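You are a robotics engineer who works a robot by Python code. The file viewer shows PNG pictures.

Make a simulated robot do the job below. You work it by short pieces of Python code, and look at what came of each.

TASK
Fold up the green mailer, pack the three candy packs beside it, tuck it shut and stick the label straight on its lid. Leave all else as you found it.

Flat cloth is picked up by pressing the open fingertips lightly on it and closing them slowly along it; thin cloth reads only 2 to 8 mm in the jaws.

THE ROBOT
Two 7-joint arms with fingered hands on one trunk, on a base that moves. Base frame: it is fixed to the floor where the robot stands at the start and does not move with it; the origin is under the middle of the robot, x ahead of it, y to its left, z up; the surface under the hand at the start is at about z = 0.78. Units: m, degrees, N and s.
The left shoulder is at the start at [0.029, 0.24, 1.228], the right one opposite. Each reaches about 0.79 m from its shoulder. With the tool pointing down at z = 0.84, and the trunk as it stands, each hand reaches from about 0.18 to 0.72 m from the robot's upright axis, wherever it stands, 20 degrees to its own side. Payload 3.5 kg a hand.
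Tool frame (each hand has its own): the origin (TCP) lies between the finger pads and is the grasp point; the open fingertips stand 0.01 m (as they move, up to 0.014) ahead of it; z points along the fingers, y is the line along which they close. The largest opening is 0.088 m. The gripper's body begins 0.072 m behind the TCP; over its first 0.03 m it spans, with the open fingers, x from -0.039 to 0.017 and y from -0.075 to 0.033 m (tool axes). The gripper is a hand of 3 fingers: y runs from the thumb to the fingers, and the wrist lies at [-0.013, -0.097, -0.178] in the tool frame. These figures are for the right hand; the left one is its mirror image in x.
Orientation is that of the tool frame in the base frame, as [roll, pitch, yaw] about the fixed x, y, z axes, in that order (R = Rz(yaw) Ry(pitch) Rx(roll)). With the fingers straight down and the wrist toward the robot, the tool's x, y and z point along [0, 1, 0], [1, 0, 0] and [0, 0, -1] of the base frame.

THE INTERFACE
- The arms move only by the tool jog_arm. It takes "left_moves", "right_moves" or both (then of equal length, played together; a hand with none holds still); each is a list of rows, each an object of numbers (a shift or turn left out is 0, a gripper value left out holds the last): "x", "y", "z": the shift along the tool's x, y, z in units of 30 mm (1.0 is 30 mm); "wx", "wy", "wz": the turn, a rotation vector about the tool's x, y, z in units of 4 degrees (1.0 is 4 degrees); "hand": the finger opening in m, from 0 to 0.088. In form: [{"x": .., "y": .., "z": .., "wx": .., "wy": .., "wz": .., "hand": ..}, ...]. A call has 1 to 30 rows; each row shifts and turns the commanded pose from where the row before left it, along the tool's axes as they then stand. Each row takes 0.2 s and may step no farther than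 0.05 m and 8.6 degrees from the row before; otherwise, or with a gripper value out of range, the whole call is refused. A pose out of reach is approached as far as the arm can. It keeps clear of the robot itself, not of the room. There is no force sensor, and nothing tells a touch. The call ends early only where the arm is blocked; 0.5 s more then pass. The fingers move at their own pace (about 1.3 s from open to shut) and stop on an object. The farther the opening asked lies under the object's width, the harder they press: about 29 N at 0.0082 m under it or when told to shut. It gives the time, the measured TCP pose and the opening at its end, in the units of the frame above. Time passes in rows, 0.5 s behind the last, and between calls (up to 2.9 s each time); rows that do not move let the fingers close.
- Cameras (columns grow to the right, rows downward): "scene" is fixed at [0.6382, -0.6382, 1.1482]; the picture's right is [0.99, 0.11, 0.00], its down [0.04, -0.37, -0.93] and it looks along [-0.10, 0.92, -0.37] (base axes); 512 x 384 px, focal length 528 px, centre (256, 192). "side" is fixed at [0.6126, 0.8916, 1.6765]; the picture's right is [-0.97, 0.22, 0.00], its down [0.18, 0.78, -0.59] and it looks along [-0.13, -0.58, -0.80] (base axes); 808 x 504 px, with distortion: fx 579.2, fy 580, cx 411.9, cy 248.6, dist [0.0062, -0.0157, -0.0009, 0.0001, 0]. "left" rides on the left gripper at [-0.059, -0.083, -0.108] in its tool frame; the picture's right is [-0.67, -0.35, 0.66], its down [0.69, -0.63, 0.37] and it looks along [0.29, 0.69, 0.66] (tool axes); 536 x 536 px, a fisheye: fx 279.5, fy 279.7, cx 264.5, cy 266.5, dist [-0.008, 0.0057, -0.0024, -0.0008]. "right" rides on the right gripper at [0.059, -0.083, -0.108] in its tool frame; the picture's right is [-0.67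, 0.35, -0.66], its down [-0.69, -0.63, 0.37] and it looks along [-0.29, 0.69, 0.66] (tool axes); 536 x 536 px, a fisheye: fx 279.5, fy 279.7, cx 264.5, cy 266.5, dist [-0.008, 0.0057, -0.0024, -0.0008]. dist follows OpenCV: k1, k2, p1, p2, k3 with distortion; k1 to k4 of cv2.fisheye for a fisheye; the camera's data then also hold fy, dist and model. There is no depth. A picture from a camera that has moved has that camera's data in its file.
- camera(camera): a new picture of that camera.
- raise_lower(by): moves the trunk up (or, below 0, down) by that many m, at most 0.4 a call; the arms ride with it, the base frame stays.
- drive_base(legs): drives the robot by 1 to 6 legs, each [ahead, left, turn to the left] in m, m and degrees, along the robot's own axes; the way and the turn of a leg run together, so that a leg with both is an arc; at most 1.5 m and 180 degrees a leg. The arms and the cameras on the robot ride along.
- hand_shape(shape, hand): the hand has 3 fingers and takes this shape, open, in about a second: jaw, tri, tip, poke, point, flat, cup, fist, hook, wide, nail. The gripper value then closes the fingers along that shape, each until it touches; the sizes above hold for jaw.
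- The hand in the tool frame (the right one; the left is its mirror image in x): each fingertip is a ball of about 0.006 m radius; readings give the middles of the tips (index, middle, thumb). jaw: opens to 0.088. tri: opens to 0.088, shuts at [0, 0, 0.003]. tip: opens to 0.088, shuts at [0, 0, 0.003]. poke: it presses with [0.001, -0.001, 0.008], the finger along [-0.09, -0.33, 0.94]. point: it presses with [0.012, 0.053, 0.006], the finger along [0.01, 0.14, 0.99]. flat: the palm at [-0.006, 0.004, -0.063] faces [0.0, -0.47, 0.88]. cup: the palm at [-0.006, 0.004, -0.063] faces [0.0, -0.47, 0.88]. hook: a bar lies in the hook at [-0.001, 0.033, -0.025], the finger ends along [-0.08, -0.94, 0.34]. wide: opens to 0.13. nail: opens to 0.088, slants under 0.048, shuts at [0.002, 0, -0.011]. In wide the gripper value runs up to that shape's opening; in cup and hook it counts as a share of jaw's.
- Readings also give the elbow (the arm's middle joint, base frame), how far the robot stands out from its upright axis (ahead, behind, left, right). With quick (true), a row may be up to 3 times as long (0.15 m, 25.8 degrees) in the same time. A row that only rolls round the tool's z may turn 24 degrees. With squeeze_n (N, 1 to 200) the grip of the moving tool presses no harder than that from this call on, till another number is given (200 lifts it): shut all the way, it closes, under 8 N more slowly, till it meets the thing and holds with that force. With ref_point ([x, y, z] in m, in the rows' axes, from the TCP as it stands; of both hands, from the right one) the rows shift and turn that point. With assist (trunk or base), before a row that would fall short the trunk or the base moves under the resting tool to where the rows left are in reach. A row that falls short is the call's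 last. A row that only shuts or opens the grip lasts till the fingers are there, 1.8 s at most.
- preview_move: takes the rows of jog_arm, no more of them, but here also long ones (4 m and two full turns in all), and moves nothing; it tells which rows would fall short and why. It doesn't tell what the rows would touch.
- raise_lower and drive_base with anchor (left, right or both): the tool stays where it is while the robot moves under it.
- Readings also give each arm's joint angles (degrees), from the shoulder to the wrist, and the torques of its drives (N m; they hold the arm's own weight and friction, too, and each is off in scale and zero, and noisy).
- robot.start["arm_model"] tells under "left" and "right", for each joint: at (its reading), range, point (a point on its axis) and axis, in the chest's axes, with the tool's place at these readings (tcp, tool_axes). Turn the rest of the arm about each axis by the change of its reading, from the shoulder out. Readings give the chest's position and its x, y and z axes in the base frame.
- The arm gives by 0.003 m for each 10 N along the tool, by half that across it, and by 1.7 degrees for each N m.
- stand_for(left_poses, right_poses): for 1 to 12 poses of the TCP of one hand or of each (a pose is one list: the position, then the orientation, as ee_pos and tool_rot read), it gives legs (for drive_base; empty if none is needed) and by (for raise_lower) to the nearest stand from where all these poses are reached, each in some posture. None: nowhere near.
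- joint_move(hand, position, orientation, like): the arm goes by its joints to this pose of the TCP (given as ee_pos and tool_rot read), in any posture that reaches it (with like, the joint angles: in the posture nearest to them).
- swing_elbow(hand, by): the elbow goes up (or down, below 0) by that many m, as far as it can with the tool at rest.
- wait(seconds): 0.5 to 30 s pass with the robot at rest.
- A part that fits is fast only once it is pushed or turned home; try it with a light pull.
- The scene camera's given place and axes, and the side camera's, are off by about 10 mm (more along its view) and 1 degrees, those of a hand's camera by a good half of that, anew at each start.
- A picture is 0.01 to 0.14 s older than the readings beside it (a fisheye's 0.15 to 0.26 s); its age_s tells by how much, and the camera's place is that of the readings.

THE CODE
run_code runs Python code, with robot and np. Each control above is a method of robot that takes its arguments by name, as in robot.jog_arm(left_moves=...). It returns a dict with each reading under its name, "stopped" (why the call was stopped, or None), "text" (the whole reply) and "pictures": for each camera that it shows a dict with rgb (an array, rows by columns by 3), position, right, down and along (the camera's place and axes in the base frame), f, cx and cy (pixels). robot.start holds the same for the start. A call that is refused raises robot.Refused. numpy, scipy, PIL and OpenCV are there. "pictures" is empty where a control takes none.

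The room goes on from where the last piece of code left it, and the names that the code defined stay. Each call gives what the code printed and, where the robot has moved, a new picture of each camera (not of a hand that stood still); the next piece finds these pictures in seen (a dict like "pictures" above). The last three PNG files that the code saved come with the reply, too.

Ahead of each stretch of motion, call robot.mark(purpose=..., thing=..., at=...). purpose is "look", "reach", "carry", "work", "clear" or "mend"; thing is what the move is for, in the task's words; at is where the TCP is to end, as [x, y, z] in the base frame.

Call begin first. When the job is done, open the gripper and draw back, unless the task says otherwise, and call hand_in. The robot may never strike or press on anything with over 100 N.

Request:
begin()

```text
The code runs in /workdir/runs/start0.
time_s: 0.0
left_ee_pos: [0.3826, 0.1327, 0.9084]
left_tool_rot: [-179.9, 0.0, 90.0]
left_gripper_width: 0.0877
left_shape: jaw
left_fingertips: [[-0.0057, 0.0491, 0.0021], [0.0093, 0.05, 0.003], [-0.0003, -0.0498, 0.0012]]
left_joint angles: [1.6, -9.2, -15.1, 128.6, 19.7, -112.0, 42.7]
left_joint torques: [4.25, -2.91, -1.14, 4.45, -0.04, 0.27, -0.04]
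left_elbow: [0.0465, 0.1862, 0.9332]
right_ee_pos: [0.4418, -0.1532, 0.943]
right_tool_rot: [-179.8, -0.1, 90.0]
right_gripper_width: 0.0876
right_shape: jaw
right_fingertips: [[0.0052, 0.0489, 0.0018], [-0.0093, 0.0501, 0.003], [-0.0005, -0.0499, 0.0008]]
right_joint angles: [16.3, -7.3, -5.4, 122.1, 29.7, -120.8, 45.7]
right_joint torques: [7.21, -1.57, -0.9, 4.44, 0.03, 0.28, 0.07]
right_elbow: [0.1201, -0.193, 0.9427]
trunk travel left (down, up): [-0.305, 0.15]
robot x, y, heading: [-0.0004, -0.0029, 0.2]
stands out: [0.505, 0.23, 0.302, 0.304]
chest position: [-0.0105, -0.0006, 1.2294]
chest axes: [[0.9981, 0.0, -0.0624], [0.0, 1.0, 0.0001], [0.0624, -0.0001, 0.9981]]
at 0 s; pictures: scene, right, left, side
```

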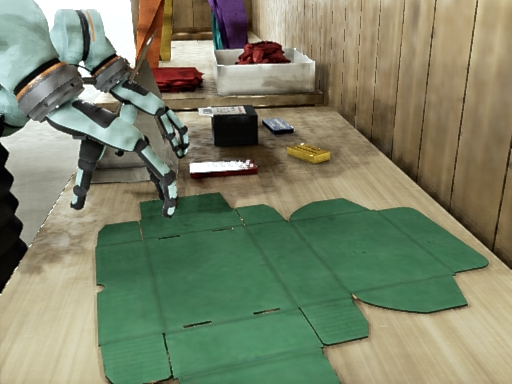

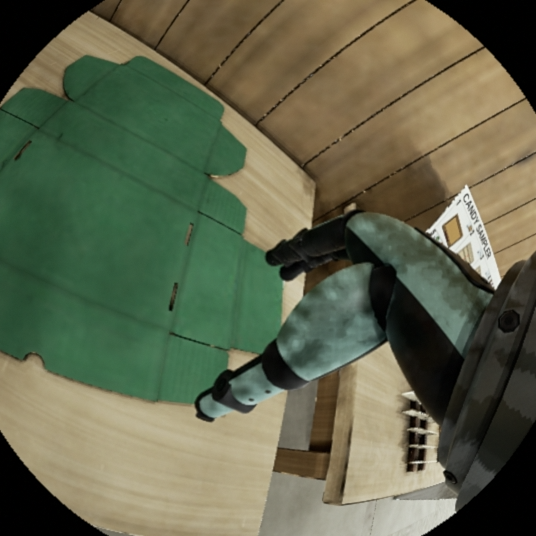

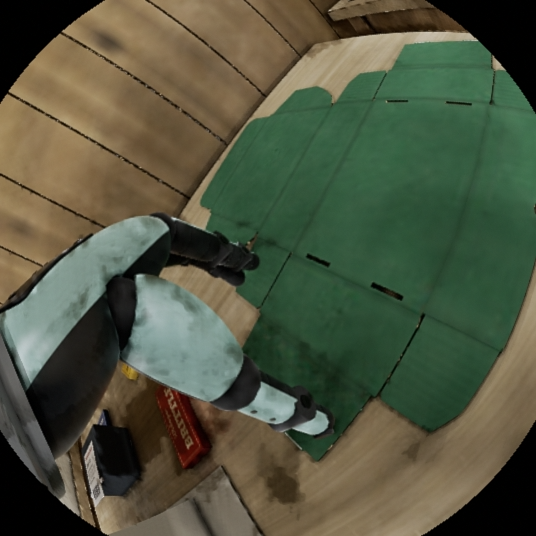

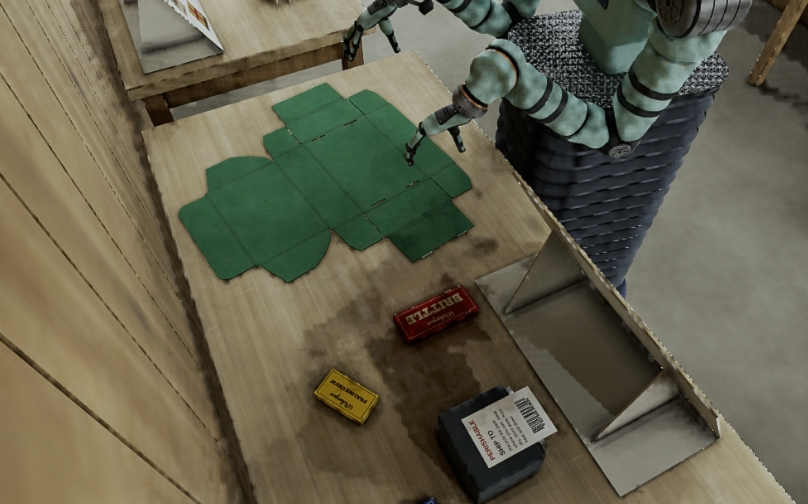

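```python
import numpy as np, cv2, os
from PIL import Image
print(os.getcwd())
st=robot.start
print(st.keys())
for k,v in st['pictures'].items():
    print(k,{a:(b if a!='rgb' else b.shape) for a,b in v.items()})
print(st['arm_model'])
for k,v in st['pictures'].items():
    im=Image.fromarray(v['rgb']); im.save(f's0_{k}_raw.png')
for k in ['scene','side']:
    im=Image.fromarray(st['pictures'][k]['rgb']); s=3 if k=='scene' else 2
    im.resize((im.width*s,im.height*s),Image.LANCZOS).save(f's0_{k}.png')
print([m for m in dir(robot) if not m.startswith('_')])
```

```text
/workdir/runs/start0
dict_keys(['stopped', 'text', 'time_s', 'left_ee_pos', 'left_tool_rot', 'left_gripper_width', 'left_shape', 'left_fingertips', 'left_joint angles', 'left_joint torques', 'left_elbow', 'right_ee_pos', 'right_tool_rot', 'right_gripper_width', 'right_shape', 'right_fingertips', 'right_joint angles', 'right_joint torques', 'right_elbow', 'trunk travel left (down, up)', 'robot x, y, heading', 'stands out', 'chest position', 'chest axes', 'pictures', 'arm_model'])
scene {'position': array([ 0.6382, -0.6382,  1.1482]), 'right': array([0.9944, 0.1056, 0.    ]), 'down': array([ 0.0391, -0.368 , -0.929 ]), 'along': array([-0.0981,  0.9238, -0.3701]), 'f': 527.5, 'cx': 256.0, 'cy': 192.0, 'age_s': 0.034, 'rgb': (384, 512, 3)}
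right {'position': array([ 0.3584, -0.0928,  1.0518]), 'right': array([ 0.3495, -0.6699,  0.6551]), 'down': array([-0.63  , -0.6855, -0.3649]), 'along': array([ 0.6935, -0.2852, -0.6616]), 'f': 279.5, 'cx': 264.5, 'cy': 266.5, 'fy': 279.7, 'dist': array([-0.008 ,  0.0057, -0.0024, -0.0008]), 'model': 'fisheye', 'age_s': 0.204, 'rgb': (536, 536, 3)}
left {'position': array([0.2986, 0.0742, 1.0173]), 'right': array([-0.3495, -0.6694, -0.6556]), 'down': array([-0.6299,  0.6859, -0.3644]), 'along': array([ 0.6936,  0.2855, -0.6614]), 'f': 279.5, 'cx': 264.5, 'cy': 266.5, 'fy': 279.7, 'dist': array([-0.008 ,  0.0057, -0.0024, -0.0008]), 'model': 'fisheye', 'age_s': 0.18, 'rgb': (536, 536, 3)}
side {'position': array([0.6126, 0.8916, 1.6765]), 'right': array([-0.9748,  0.2232,  0.    ]), 'down': array([ 0.1795,  0.784 , -0.5942]), 'along': array([-0.1327, -0.5792, -0.8043]), 'f': 579.2, 'cx': 411.9, 'cy': 248.6, 'fy': 580.0, 'dist': array([ 0.0062, -0.0157, -0.0009,  0.0001,  0.    ]), 'model': 'radial', 'age_s': 0.018, 'rgb': (504, 808, 3)}
{'left': {'at': [1.59, -9.23, -15.1, 128.63, 19.71, -111.97, 42.67], 'range': [[-66.0, 170.0], [-23.0, 147.0], [-147.0, 147.0], [2.0, 144.0], [-164.0, 164.0], [-164.0, 164.0], [-172.0, 172.0]], 'point': [[0.0382, 0.1731, 0.0011], [0.0388, 0.2405, 0.0011], [0.0412, 0.226, -0.088], [0.0745, 0.1845, -0.294], [0.1596, 0.1663, -0.2538], [0.3025, 0.1456, -0.1236], [0.3383, 0.1456, -0.1654]], 'axis': [[0.0004, -0.9554, -0.2955], [0.9996, -0.0082, 0.0279], [-0.0262, 0.1605, 0.9867], [-0.2725, -0.9508, 0.1474], [-0.735, 0.1068, -0.6696], [-0.7711, -0.6367, -0.0021], [-0.6506, -0.0002, 0.7594]], 'slides': [False, False, False, False, False, False, False], 'tcp': [0.4103, 0.1329, -0.2951], 'tool_axes': [[-0.0001, 1.0, 0.0002], [0.998, 0.0001, 0.0625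], [0.0625, 0.0002, -0.998]]}, 'right': {'at': [16.31, -7.33, -5.42, 122.08, 29.75, -120.82, 45.73], 'range': [[-66.0, 170.0], [-23.0, 147.0], [-147.0, 147.0], [2.0, 144.0], [-164.0, 164.0], [-164.0, 164.0], [-172.0, 172.0]], 'point': [[0.0382, -0.1729, 0.0011], [0.0438, -0.2401, 0.0019], [0.067, -0.2276, -0.0845], [0.1484, -0.1933, -0.2781], [0.2299, -0.1803, -0.2291], [0.3589, -0.1657, -0.0844], [0.3946, -0.1657, -0.1262]], 'axis': [[-0.0004, -0.9553, 0.2956], [-0.9594, -0.083, -0.2695], [0.2568, 0.1384, -0.9565], [0.2068, -0.9746, -0.0855], [0.6635, 0.0755, 0.7443], [0.7963, -0.6045, 0.0234], [0.6503, -0.0002, -0.7597]], 'slides': [False, False, False, False, False, False, False], 'tcp': [0.4666, -0.153, -0.2559], 'tool_axes': [[0.0001, 1.0, -0.0002], [0.9981, -0.0001, 0.0621], [0.0621, -0.0002, -0.9981]]}}
['Refused', 'start']
at 0 s; pictures: s0_side_raw.png, s0_scene.png, s0_side.png
```

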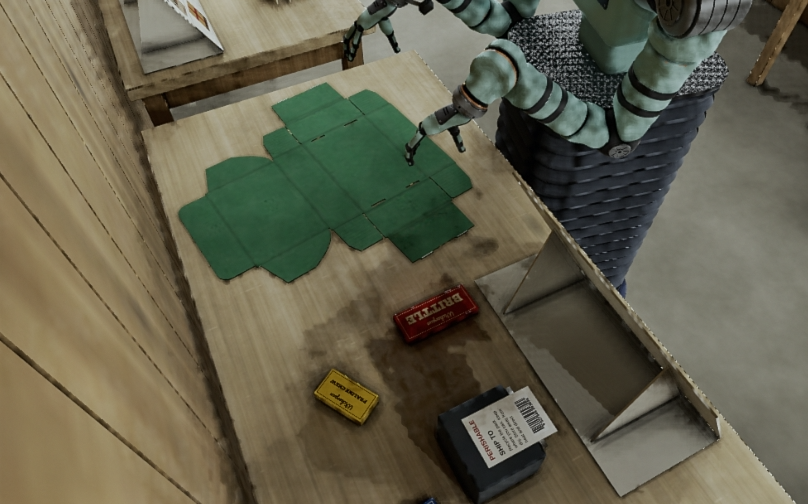

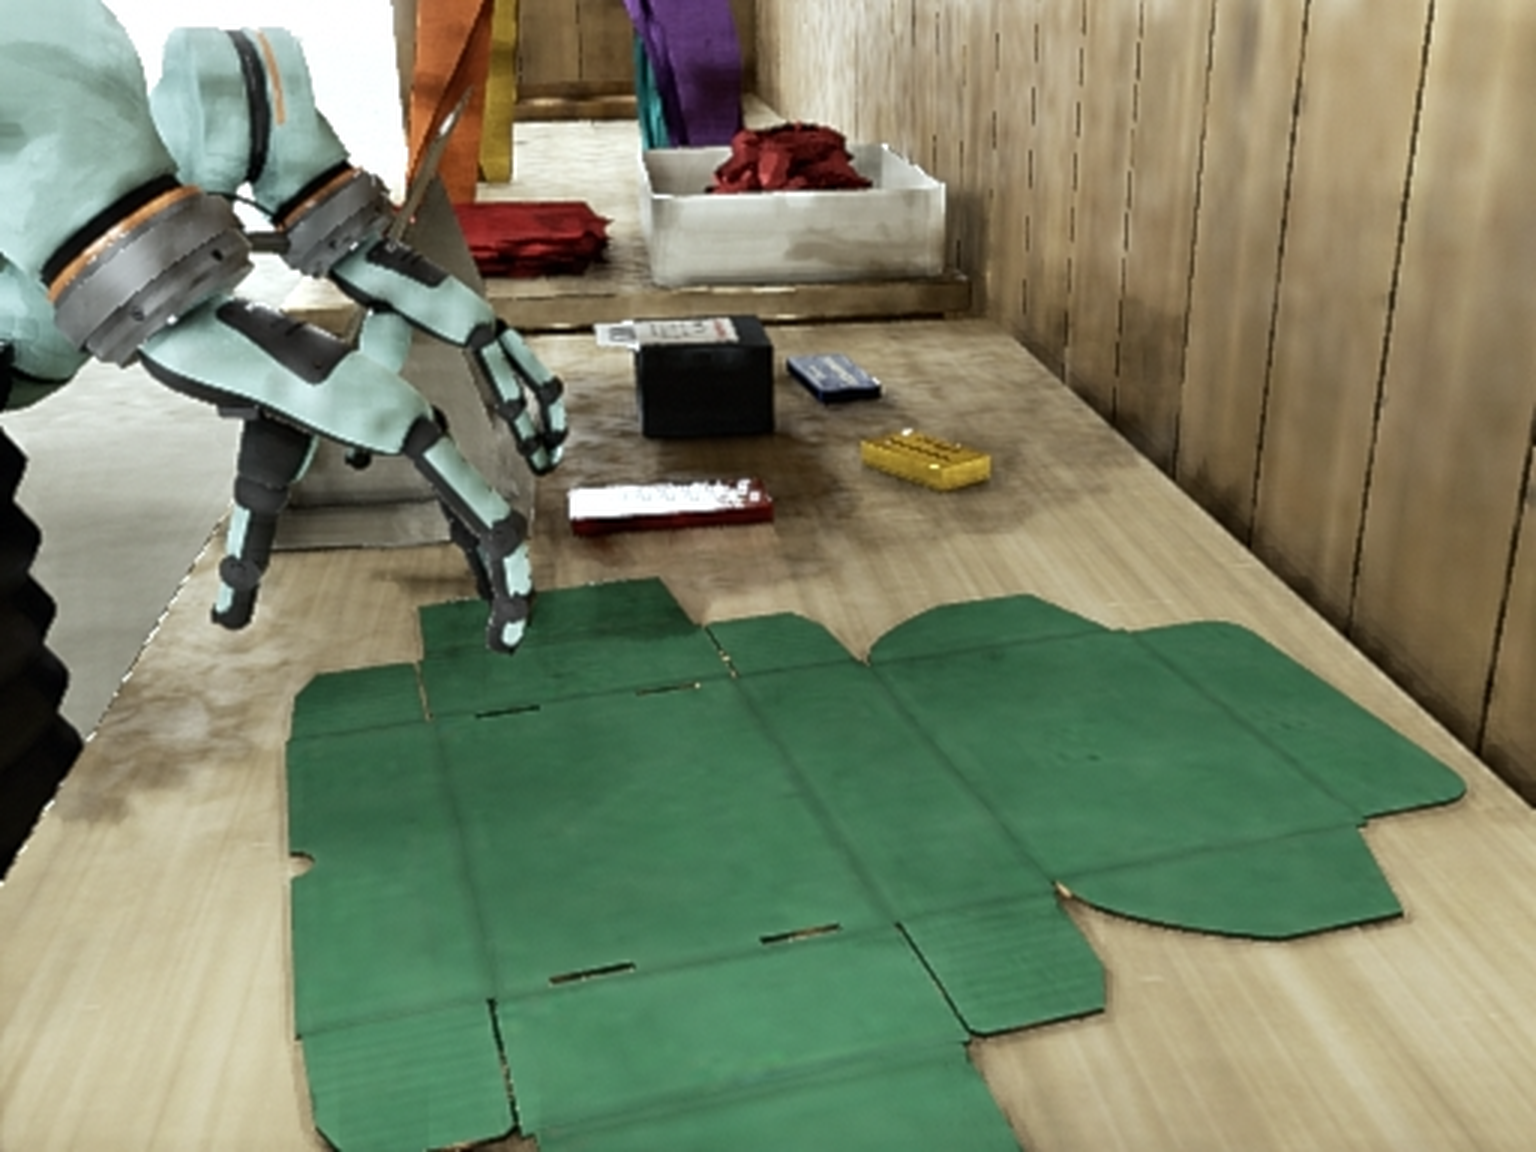

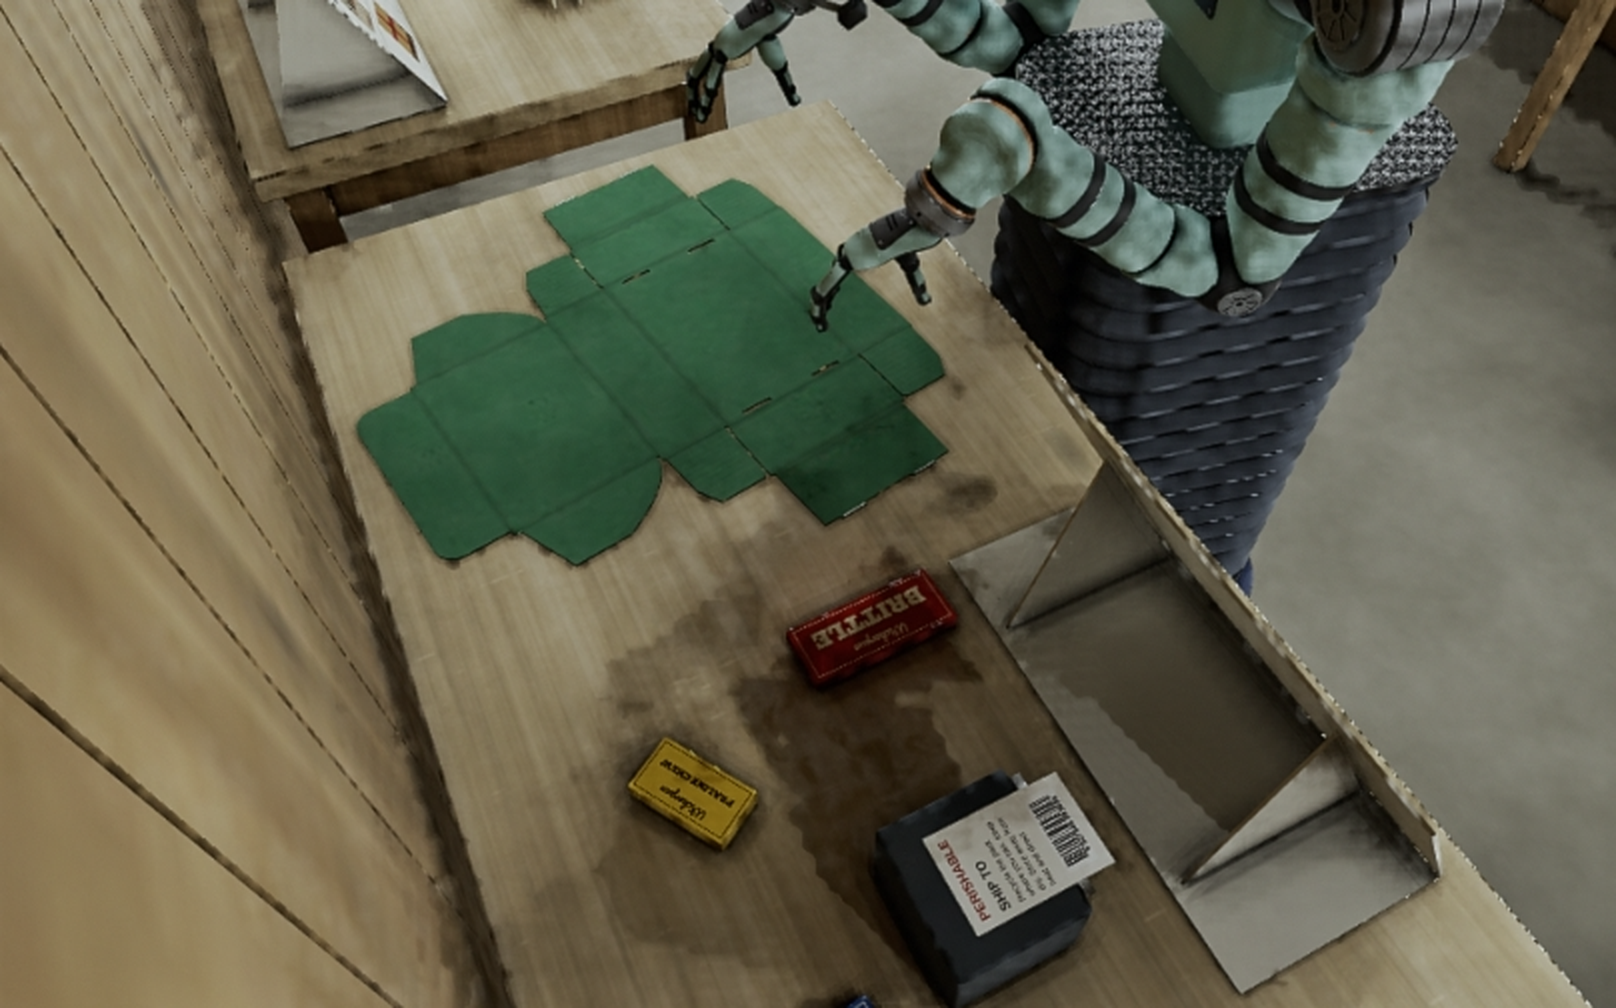

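```python
from scipy.spatial.transform import Rotation as Rot
from scipy.optimize import least_squares
def camR(c): return np.stack([np.array(c['right'],float),np.array(c['down'],float),np.array(c['along'],float)],1)
def proj(c,P):
    P=np.asarray(P,float); q=(P-np.array(c['position']))@camR(c)
    fx=c['f']; fy=c.get('fy',fx); m=c.get('model',None)
    if m=='fisheye':
        r=np.hypot(q[...,0],q[...,1]); th=np.arctan2(r,q[...,2]); k=c['dist']
        td=th*(1+k[0]*th**2+k[1]*th**4+k[2]*th**6+k[3]*th**8); s=td/np.maximum(r,1e-9)
        x=q[...,0]*s; y=q[...,1]*s
    else:
        x=q[...,0]/q[...,2]; y=q[...,1]/q[...,2]
        if m=='radial':
            k1,k2,p1,p2,k3=c['dist']; r2=x*x+y*y; f=1+k1*r2+k2*r2**2+k3*r2**3
            x,y=x*f+2*p1*x*y+p2*(r2+2*x*x), y*f+p1*(r2+2*y*y)+2*p2*x*y
    return np.stack([fx*x+c['cx'],fy*y+c['cy']],-1)
def ray(c,uv):
    u,v=uv; fx=c['f']; fy=c.get('fy',fx); m=c.get('model',None)
    x=(u-c['cx'])/fx; y=(v-c['cy'])/fy
    if m=='fisheye':
        td=np.hypot(x,y); k=c['dist']; th=td
        for i in range(20): th=td/(1+k[0]*th**2+k[1]*th**4+k[2]*th**6+k[3]*th**8)
        d=np.array([x/td*np.sin(th),y/td*np.sin(th),np.cos(th)])
    else:
        if m=='radial':
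            k1,k2,p1,p2,k3=c['dist']; x0,y0=x,y
            for i in range(20):
                r2=x*x+y*y; f=1+k1*r2+k2*r2**2+k3*r2**3
                x=(x0-(2*p1*x*y+p2*(r2+2*x*x)))/f; y=(y0-(p1*(r2+2*y*y)+2*p2*x*y))/f
        d=np.array([x,y,1.])
    d=camR(c)@d; return d/np.linalg.norm(d)
def onz(c,uv,z):
    d=ray(c,uv); p=np.array(c['position']); return p+d*(z-p[2])/d[2]
def tri(obs):
    A=np.zeros((3,3)); b=np.zeros(3)
    for c,uv in obs:
        d=ray(c,uv); M=np.eye(3)-np.outer(d,d); A+=M; b+=M@np.array(c['position'])
    P=np.linalg.solve(A,b); return P,[np.round(proj(c,P)-np.array(uv),1) for c,uv in obs]
def topview(c,z,xr=(0.25,0.95),yr=(-0.35,0.35),res=0.0006,grid=0.05,name=None):
    # picture: up=+x, left=+y
    xs=np.arange(xr[1],xr[0],-res); ys=np.arange(yr[1],yr[0],-res)
    X,Y=np.meshgrid(xs,ys,indexing='ij'); P=np.stack([X,Y,np.full_like(X,z)],-1)
    uv=proj(c,P).astype(np.float32)
    im=cv2.remap(c['rgb'],uv[...,0],uv[...,1],cv2.INTER_CUBIC)
    im=np.ascontiguousarray(im)
    if grid:
        for x in np.arange(np.ceil(xr[0]/grid)*grid,xr[1],grid):
            r=int(round((xr[1]-x)/res)); cv2.putText(im,f'{x:.2f}',(2,r-2),0,0.4,(255,255,0),1)
            for y in np.arange(np.ceil(yr[0]/grid)*grid,yr[1],grid):
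                cc=int(round((yr[1]-y)/res)); cv2.drawMarker(im,(cc,r),(255,255,0),cv2.MARKER_CROSS,7,1)
        for y in np.arange(np.ceil(yr[0]/grid)*grid,yr[1],grid):
            cc=int(round((yr[1]-y)/res)); cv2.putText(im,f'{y:.2f}',(cc-15,12),0,0.4,(255,255,0),1)
    if name: Image.fromarray(im).save(name)
    return im
P0=st['pictures']
for k in ['side','right','left']:
    topview(P0[k],0.78,name=f'top_{k}.png')
```

```text
at 0 s; pictures: top_side.png, top_right.png, top_left.png
```

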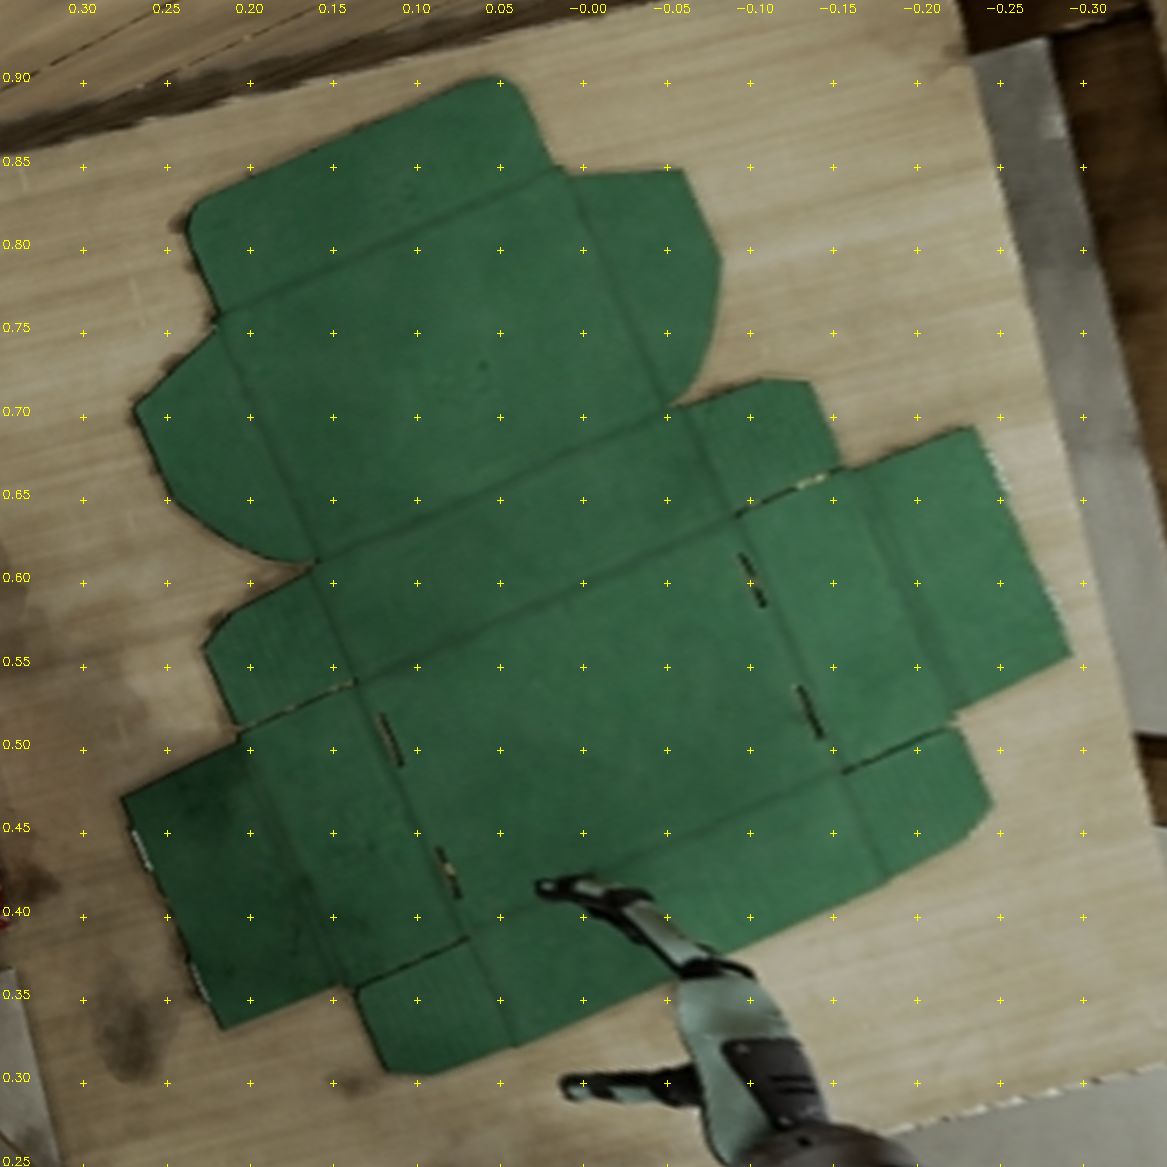

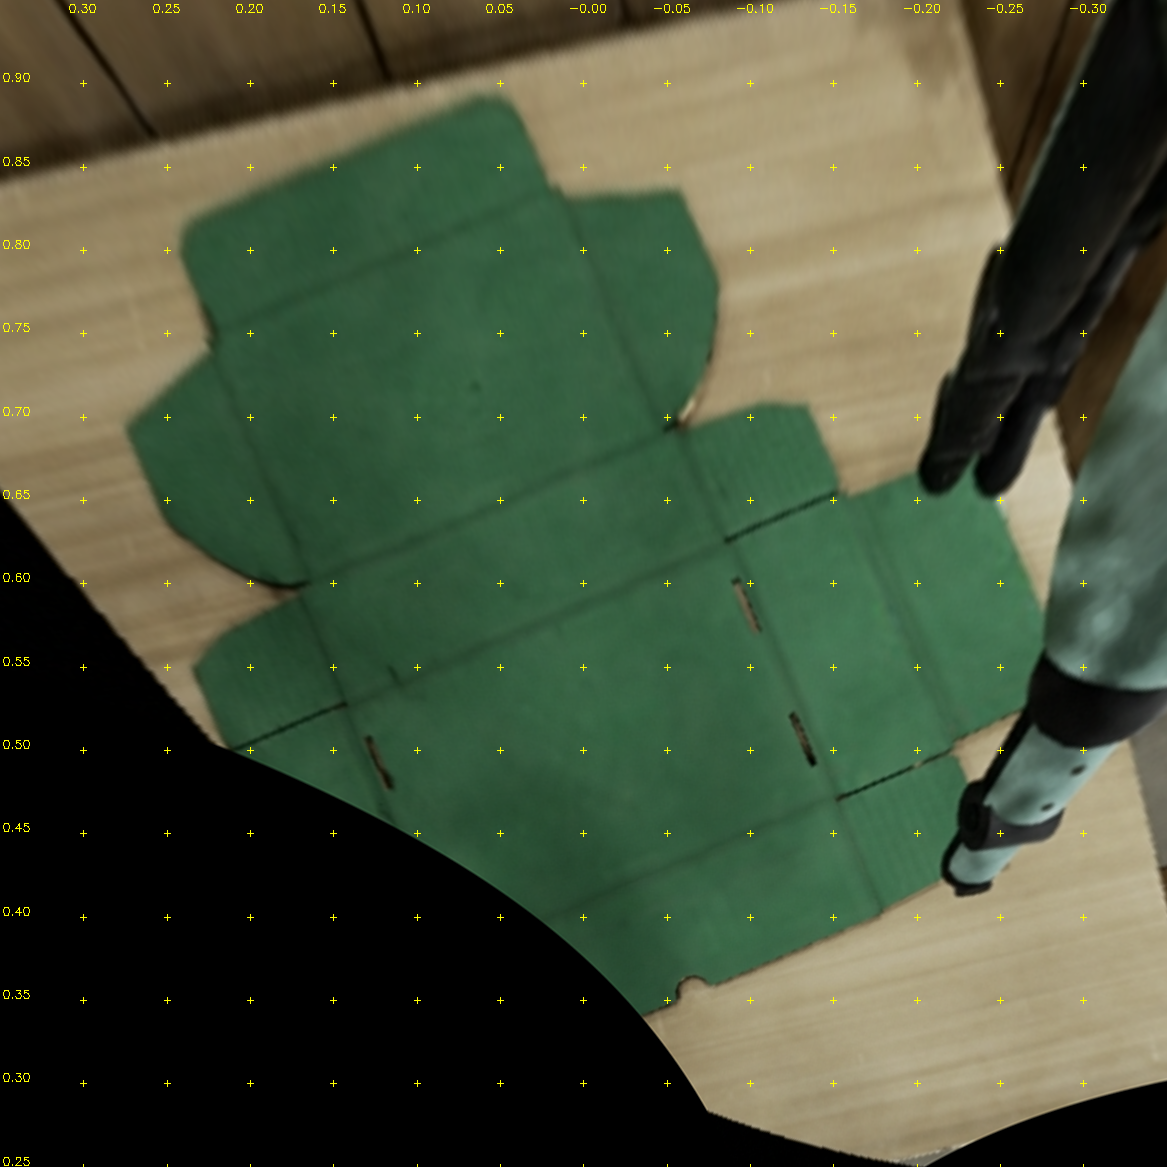

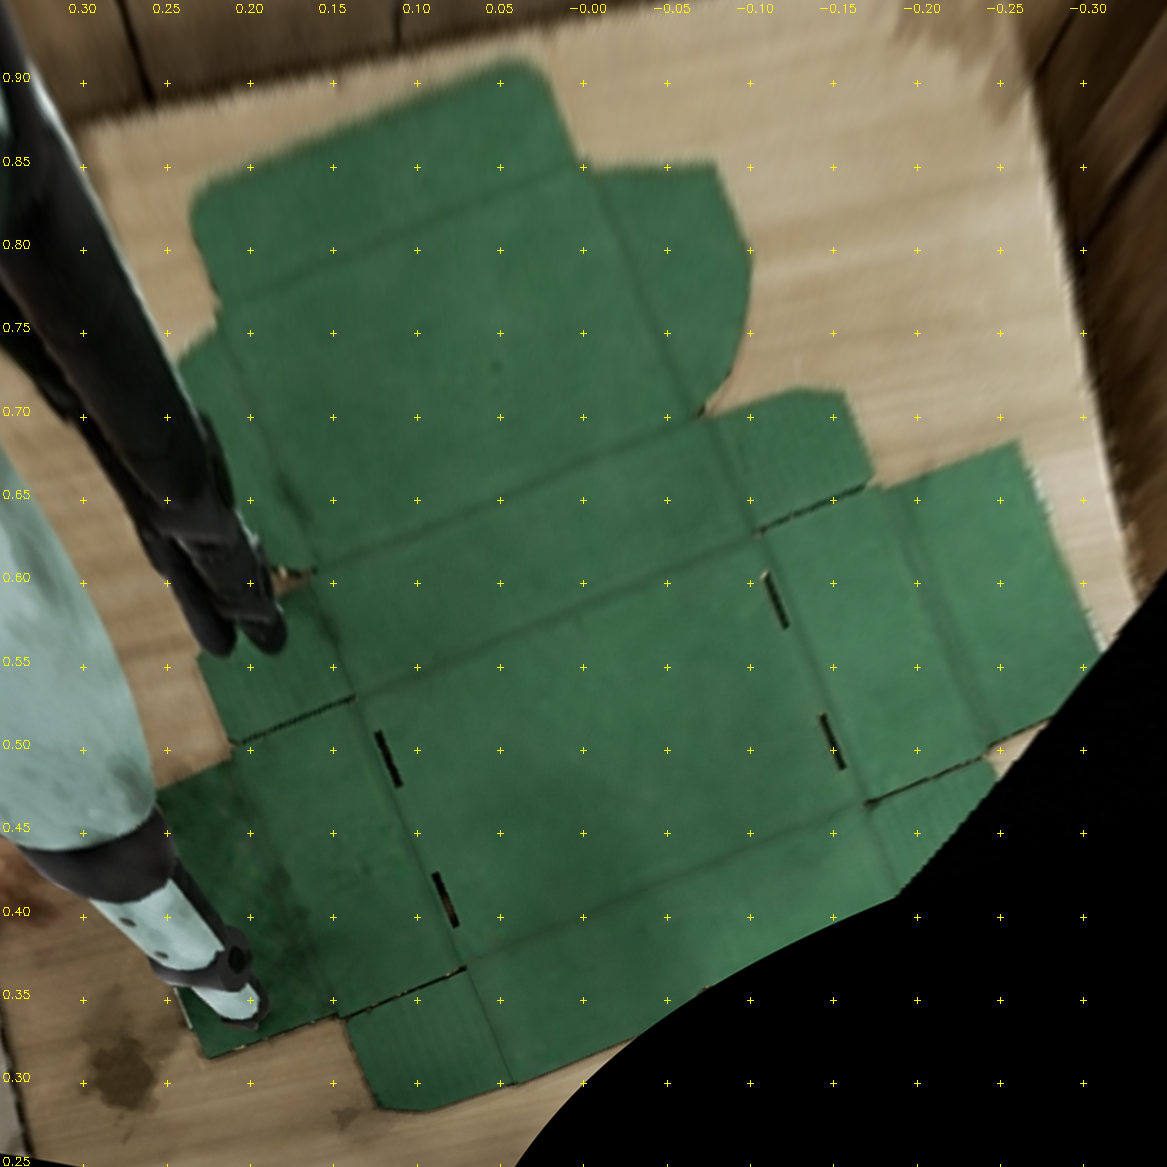

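```python
def Rof(rpy): return Rot.from_euler('xyz',rpy,degrees=True).as_matrix()
def tips(r,h):
    R=Rof(r[h+'_tool_rot']); return np.array(r[h+'_ee_pos'])+np.array(r[h+'_fingertips'])@R.T
def crop(c,cx,cy,w,h,s,marks=(),name=None,grid=10):
    x0=int(cx-w/2); y0=int(cy-h/2)
    M=np.array([[s,0,-x0*s+(s-1)/2],[0,s,-y0*s+(s-1)/2]],float)
    im=cv2.warpAffine(c['rgb'],M,(int(w*s),int(h*s)),flags=cv2.INTER_CUBIC)
    im=np.ascontiguousarray(im)
    if grid:
        for u in range((x0//grid+1)*grid,x0+w,grid):
            X=int((u-x0)*s+(s-1)/2); cv2.line(im,(X,0),(X,6),(255,255,0),1)
            if u%(2*grid)==0 or s>=6: cv2.putText(im,str(u),(X-10,17),0,0.35,(255,255,0),1)
        for v in range((y0//grid+1)*grid,y0+h,grid):
            Y=int((v-y0)*s+(s-1)/2); cv2.line(im,(0,Y),(6,Y),(255,255,0),1)
            if v%(2*grid)==0 or s>=6: cv2.putText(im,str(v),(8,Y+4),0,0.35,(255,255,0),1)
    for P in marks:
        uv=proj(c,P); X=int(round((uv[0]-x0)*s+(s-1)/2)); Y=int(round((uv[1]-y0)*s+(s-1)/2))
        cv2.drawMarker(im,(X,Y),(255,0,0),cv2.MARKER_CROSS,9,1)
    if name: Image.fromarray(im).save(name)
    return im
TL=tips(st,'left'); TR=tips(st,'right'); T=np.vstack([TL,TR])
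print(T)
for k in P0: print(k,np.round(proj(P0[k],T),1).tolist())
crop(P0['scene'],135,170,160,120,8,T,'a.png')
crop(P0['side'],405,95,160,170,7,T,'b.png')
a=crop(P0['right'],250,340,140,200,4,TR); b=crop(P0['left'],280,340,140,220,4,TL)
Image.fromarray(np.hstack([a,b[:800]])).save('c.png')
```

```text
[[ 0.43169626  0.127       0.90621431]
 [ 0.43259469  0.142       0.90531274]
 [ 0.33279798  0.1324      0.90728692]
 [ 0.49069342 -0.14799657  0.9410384 ]
 [ 0.49188922 -0.16249444  0.93980891]
 [ 0.39189751 -0.15369891  0.94237332]]
scene [[175.6, 150.1], [178.5, 147.9], [114.9, 146.5], [164.0, 198.1], [161.4, 204.7], [69.5, 195.2]]
right [[-24.6, 74.9], [-27.9, 67.9], [-121.9, 136.6], [280.9, 258.6], [294.3, 273.3], [221.4, 402.8]]
left [[250.6, 255.5], [236.4, 270.9], [312.3, 398.5], [416.7, -17.7], [423.8, -21.3], [516.8, -13.9]]
side [[414.9, 155.5], [416.3, 161.5], [466.5, 148.8], [357.7, 56.6], [356.0, 53.1], [403.3, 48.1]]
at 0 s; pictures: a.png, b.png, c.png
```

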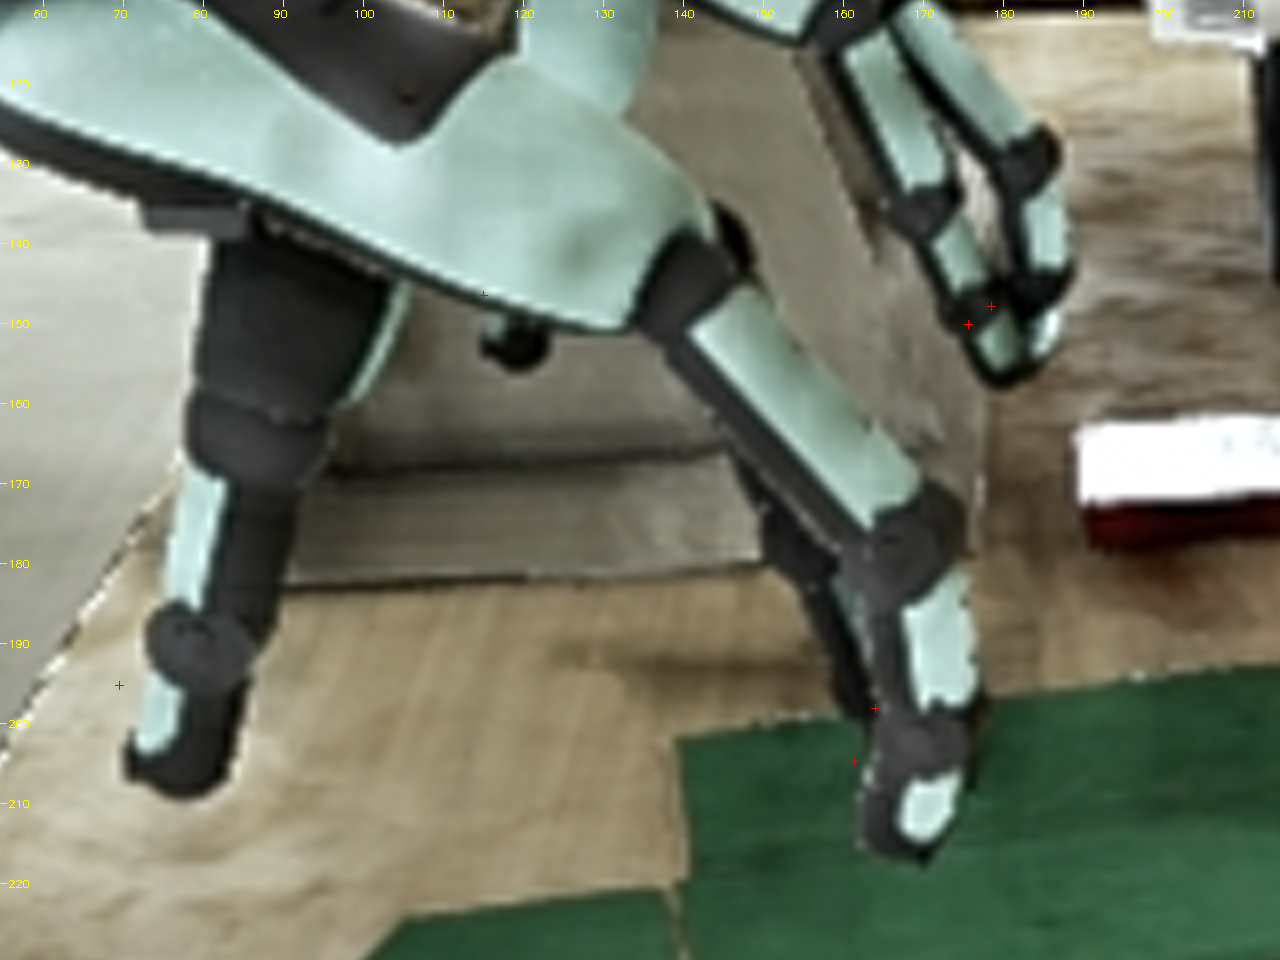

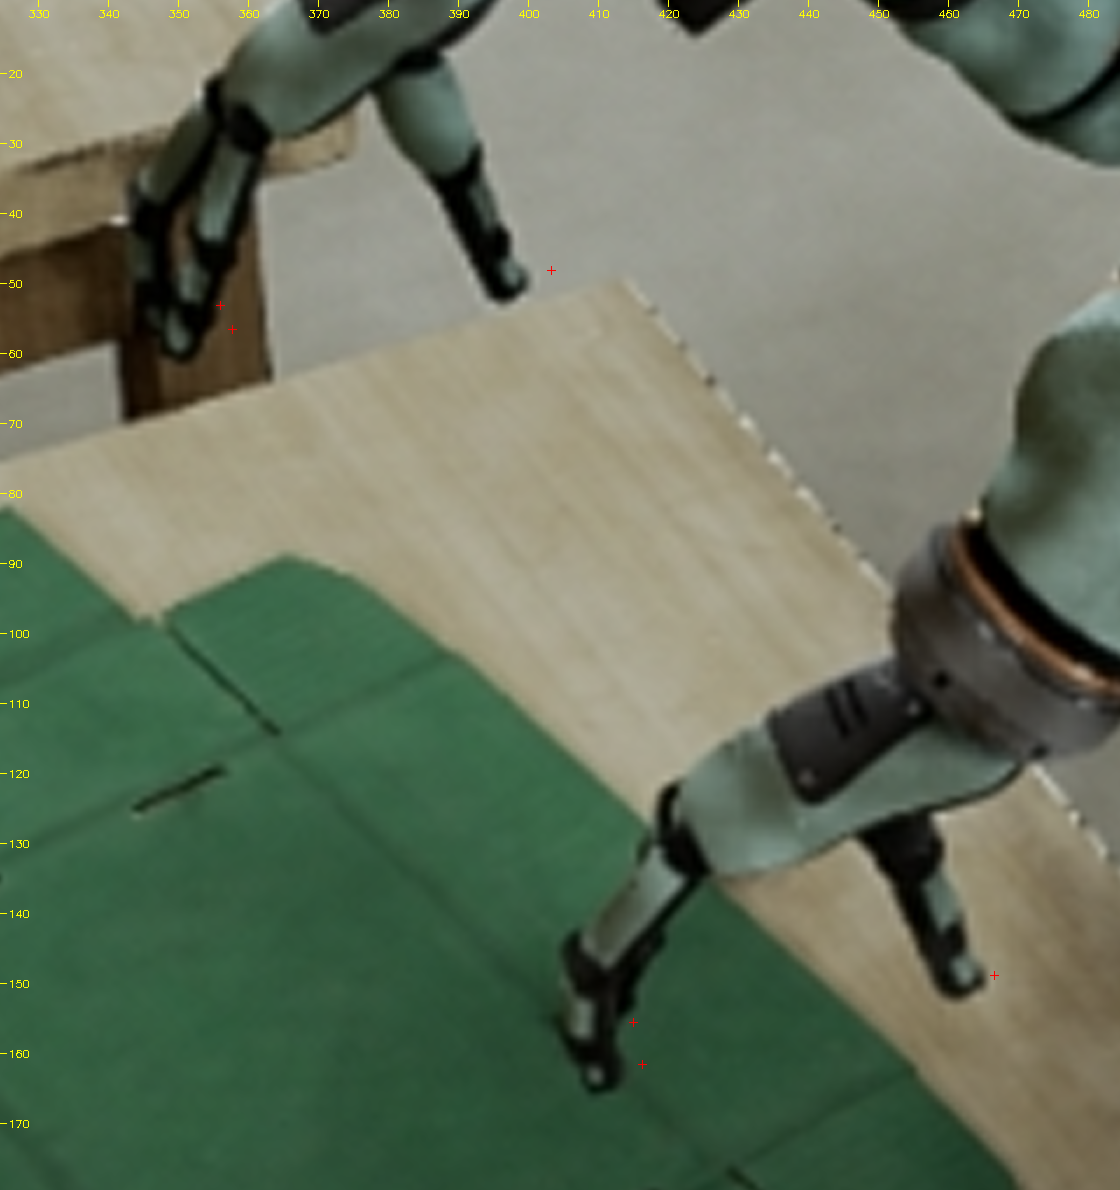

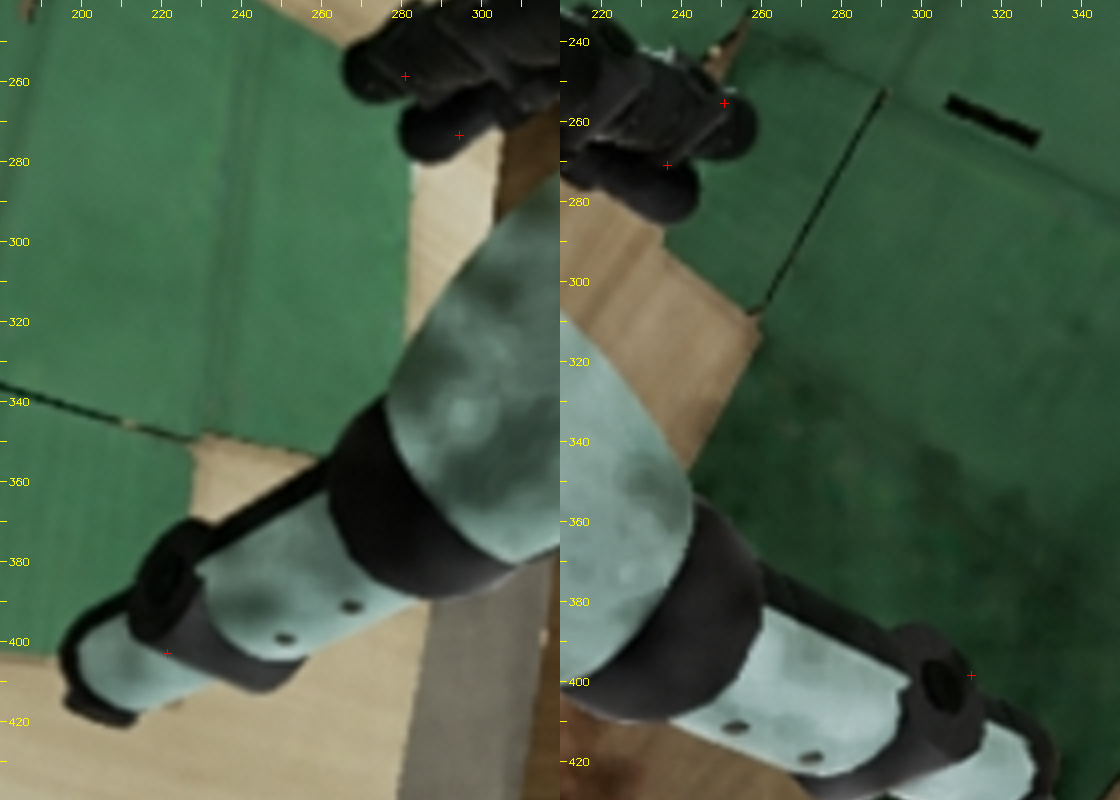

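```python
def tv2px(c,cr,z=0.78,xr1=0.95,yr1=0.35,res=0.0006):
    return proj(c,np.array([xr1-res*cr[1],yr1-res*cr[0],z]))
F={'side':{1:(449,872),2:(391,740),3:(810,712),4:(753,580),5:(468,938),6:(357,681),7:(843,772),8:(736,514),9:(682,169),10:(134,408),11:(810,381),12:(203,650),13:(973,426),14:(222,1029)},
'right':{2:(380,762),3:(803,739),4:(747,605),6:(347,704),7:(837,799),8:(725,541),9:(680,190),10:(126,428),11:(808,405),12:(193,667)},
'left':{1:(445,900),2:(388,759),3:(832,741),4:(776,600),5:(466,968),6:(355,697),7:(866,804),8:(755,532),9:(716,161),11:(843,392),13:(1018,440),14:(208,1059)}}
OB={k:{i:tv2px(P0[k],v) for i,v in d.items()} for k,d in F.items()}
OB['scene']={i:(np.array(v)+.5)/3-.5 for i,v in {1:(507,712),2:(668,689),3:(593,972),4:(800,934),5:(430,719),6:(735,676),7:(490,1000),8:(897,923),9:(1402,914),10:(1029,595),11:(1105,1010),12:(793,613),14:(419,607)}.items()}
TIPOB=[('scene',TR[2],(77.5,203.8),1),('scene',TR[1],(168,211),1),('scene',TL[2],(119,152.2),1),('scene',TL[0],(179.5,154.2),1),('scene',TL[1],(183.3,151.5),1),
('side',TL[2],(461,148.5),.8),('side',TL[1],(410,162),.8),('side',TR[2],(396.3,49.3),.8),('side',TR[0],(350,57.8),.8),
('right',TR[0],(274,256.5),1.5),('right',TR[1],(288,272.5),1.5),('left',TL[0],(250,261),1.5),('left',TL[1],(235.5,277),1.5)]
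def corr(c,d):
    c2=dict(c); R=camR(c); R2=R@Rot.from_rotvec(d[3:]).as_matrix()
    c2['position']=np.array(c['position'])+R@d[:3]; c2['right'],c2['down'],c2['along']=R2[:,0],R2[:,1],R2[:,2]; return c2
names=['scene','side','left','right']; ids=list(range(1,15))
def res(p):
    D={k:p[6*i:6*i+6] for i,k in enumerate(names)}; z=p[24]; XY=p[25:].reshape(-1,2); r=[]
    C={k:corr(P0[k],D[k]) for k in names}
    for k in names:
        for i,uv in OB[k].items(): r+=list((proj(C[k],[*XY[i-1],z])-uv)/0.6)
        s=1 if k in('scene','side') else .6
        r+=list(D[k][:3]/(np.array([.007,.007,.012])*s))+list(D[k][3:]/np.radians(.7*s))
    for k,P,uv,s in TIPOB: r+=list((proj(C[k],P)-uv)/s)
    r.append((z-0.783)/0.01)
    return np.array(r)
p0=np.r_[np.zeros(24),0.783,np.array([onz(P0['side'],OB['side'][i],0.78)[:2] for i in ids]).ravel()]
sol=least_squares(res,p0,x_scale=0.01); p=sol.x
cov=np.linalg.inv(sol.jac.T@sol.jac)
DC={k:p[6*i:6*i+6] for i,k in enumerate(names)}
for k in names: print(k,np.round(DC[k][:3]*1000,1),np.round(np.degrees(DC[k][3:]),2))
print('z',p[24],np.sqrt(cov[24,24]),'rms',np.sqrt(np.mean(sol.fun**2)),np.abs(sol.fun).max())
XY=p[25:].reshape(-1,2); print(np.round(XY,4)); print(np.sqrt(np.diag(cov))[25:29])
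def C(k,src=None):
    src=src or seen
    return corr(src[k],DC[k])
C0={k:corr(P0[k],DC[k]) for k in names}
for k,P,uv,s in TIPOB: print(k,np.round(proj(C0[k],P)-uv,1))
```

```text
scene [-3.  -8.5 -8.6] [-0.23 -0.21  0.59]
side [0.3 3.1 4.6] [0.26 0.39 0.92]
left [-0.4 -4.8 13.9] [-0.5   0.02 -0.08]
right [ 4.4 -0.3  2. ] [-0.31 -0.    0.31]
z 0.7833111588274234 0.0008465803194263386 rms 0.4916275495932189 1.9238678884177338
[[ 0.4162  0.0845]
 [ 0.4962  0.1174]
 [ 0.508  -0.1352]
 [ 0.5873 -0.1025]
 [ 0.3775  0.0724]
 [ 0.531   0.1366]
 [ 0.4721 -0.1553]
 [ 0.6262 -0.0904]
 [ 0.8335 -0.0652]
 [ 0.6963  0.2669]
 [ 0.7059 -0.1399]
 [ 0.5531  0.2282]
 [ 0.6774 -0.2377]
 [ 0.3247  0.2202]]
[0.00071737 0.00073948 0.00084499 0.0008284 ]
scene [-0.  -0.9]
scene [0.  0.6]
scene [ 0.8 -0.6]
scene [0.4 0.5]
scene [-0.6  0.8]
side [-0.   0.2]
side [0.8 0.2]
side [-0.4 -0.3]
side [0.3 0.3]
right [0.2 0.9]
right [ 0.  -0.4]
left [-0.  -0.8]
left [-0.8 -0.5]
at 0 s; pictures: none, as the robot has not moved
```

```python
ZB=0.7833
def boxview(c,z,O,ang,ur=(-0.2,0.42),vr=(-0.31,0.31),res=0.0005,grid=0.02,name=None,gain=1.0):
    us=np.arange(ur[1],ur[0],-res); vs=np.arange(vr[1],vr[0],-res)
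    U,V=np.meshgrid(us,vs,indexing='ij'); ca,sa=np.cos(np.radians(ang)),np.sin(np.radians(ang))
    P=np.stack([O[0]+ca*U-sa*V,O[1]+sa*U+ca*V,np.full_like(U,z)],-1)
    uv=proj(c,P).astype(np.float32)
    im=cv2.remap(c['rgb'],uv[...,0],uv[...,1],cv2.INTER_CUBIC)
    im=np.ascontiguousarray(np.clip(im.astype(float)*gain,0,255).astype(np.uint8))
    if grid:
        for x in np.arange(np.ceil(ur[0]/grid)*grid,ur[1],grid):
            r=int(round((ur[1]-x)/res)); cv2.putText(im,f'{x*1000:.0f}',(2,r+4),0,0.35,(255,255,0),1)
            for y in np.arange(np.ceil(vr[0]/grid)*grid,vr[1],grid):
                cc=int(round((vr[1]-y)/res)); cv2.circle(im,(cc,r),1,(255,255,0),-1)
        for y in np.arange(np.ceil(vr[0]/grid)*grid,vr[1],grid):
            cc=int(round((vr[1]-y)/res)); cv2.putText(im,f'{y*1000:.0f}',(cc-12,12),0,0.35,(255,255,0),1)
    if name: Image.fromarray(im).save(name)
    return im
O0=XY[0:8].mean(0)
d=(XY[0]+XY[1]+XY[4]+XY[5]-XY[2]-XY[3]-XY[6]-XY[7]); A0=np.degrees(np.arctan2(d[1],d[0]))-90
print(O0,A0)
boxview(C0['side'],ZB,O0,A0,name='a.png',gain=1.6)
boxview(C0['left'],ZB,O0,A0,name='b.png',gain=1.5)
boxview(C0['scene'],ZB,O0,A0,name='c.png',gain=1.2);
```

```text
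[ 0.50180334 -0.0090531 ] 22.62797536050435
at 0 s; pictures: a.png, b.png, c.png
```

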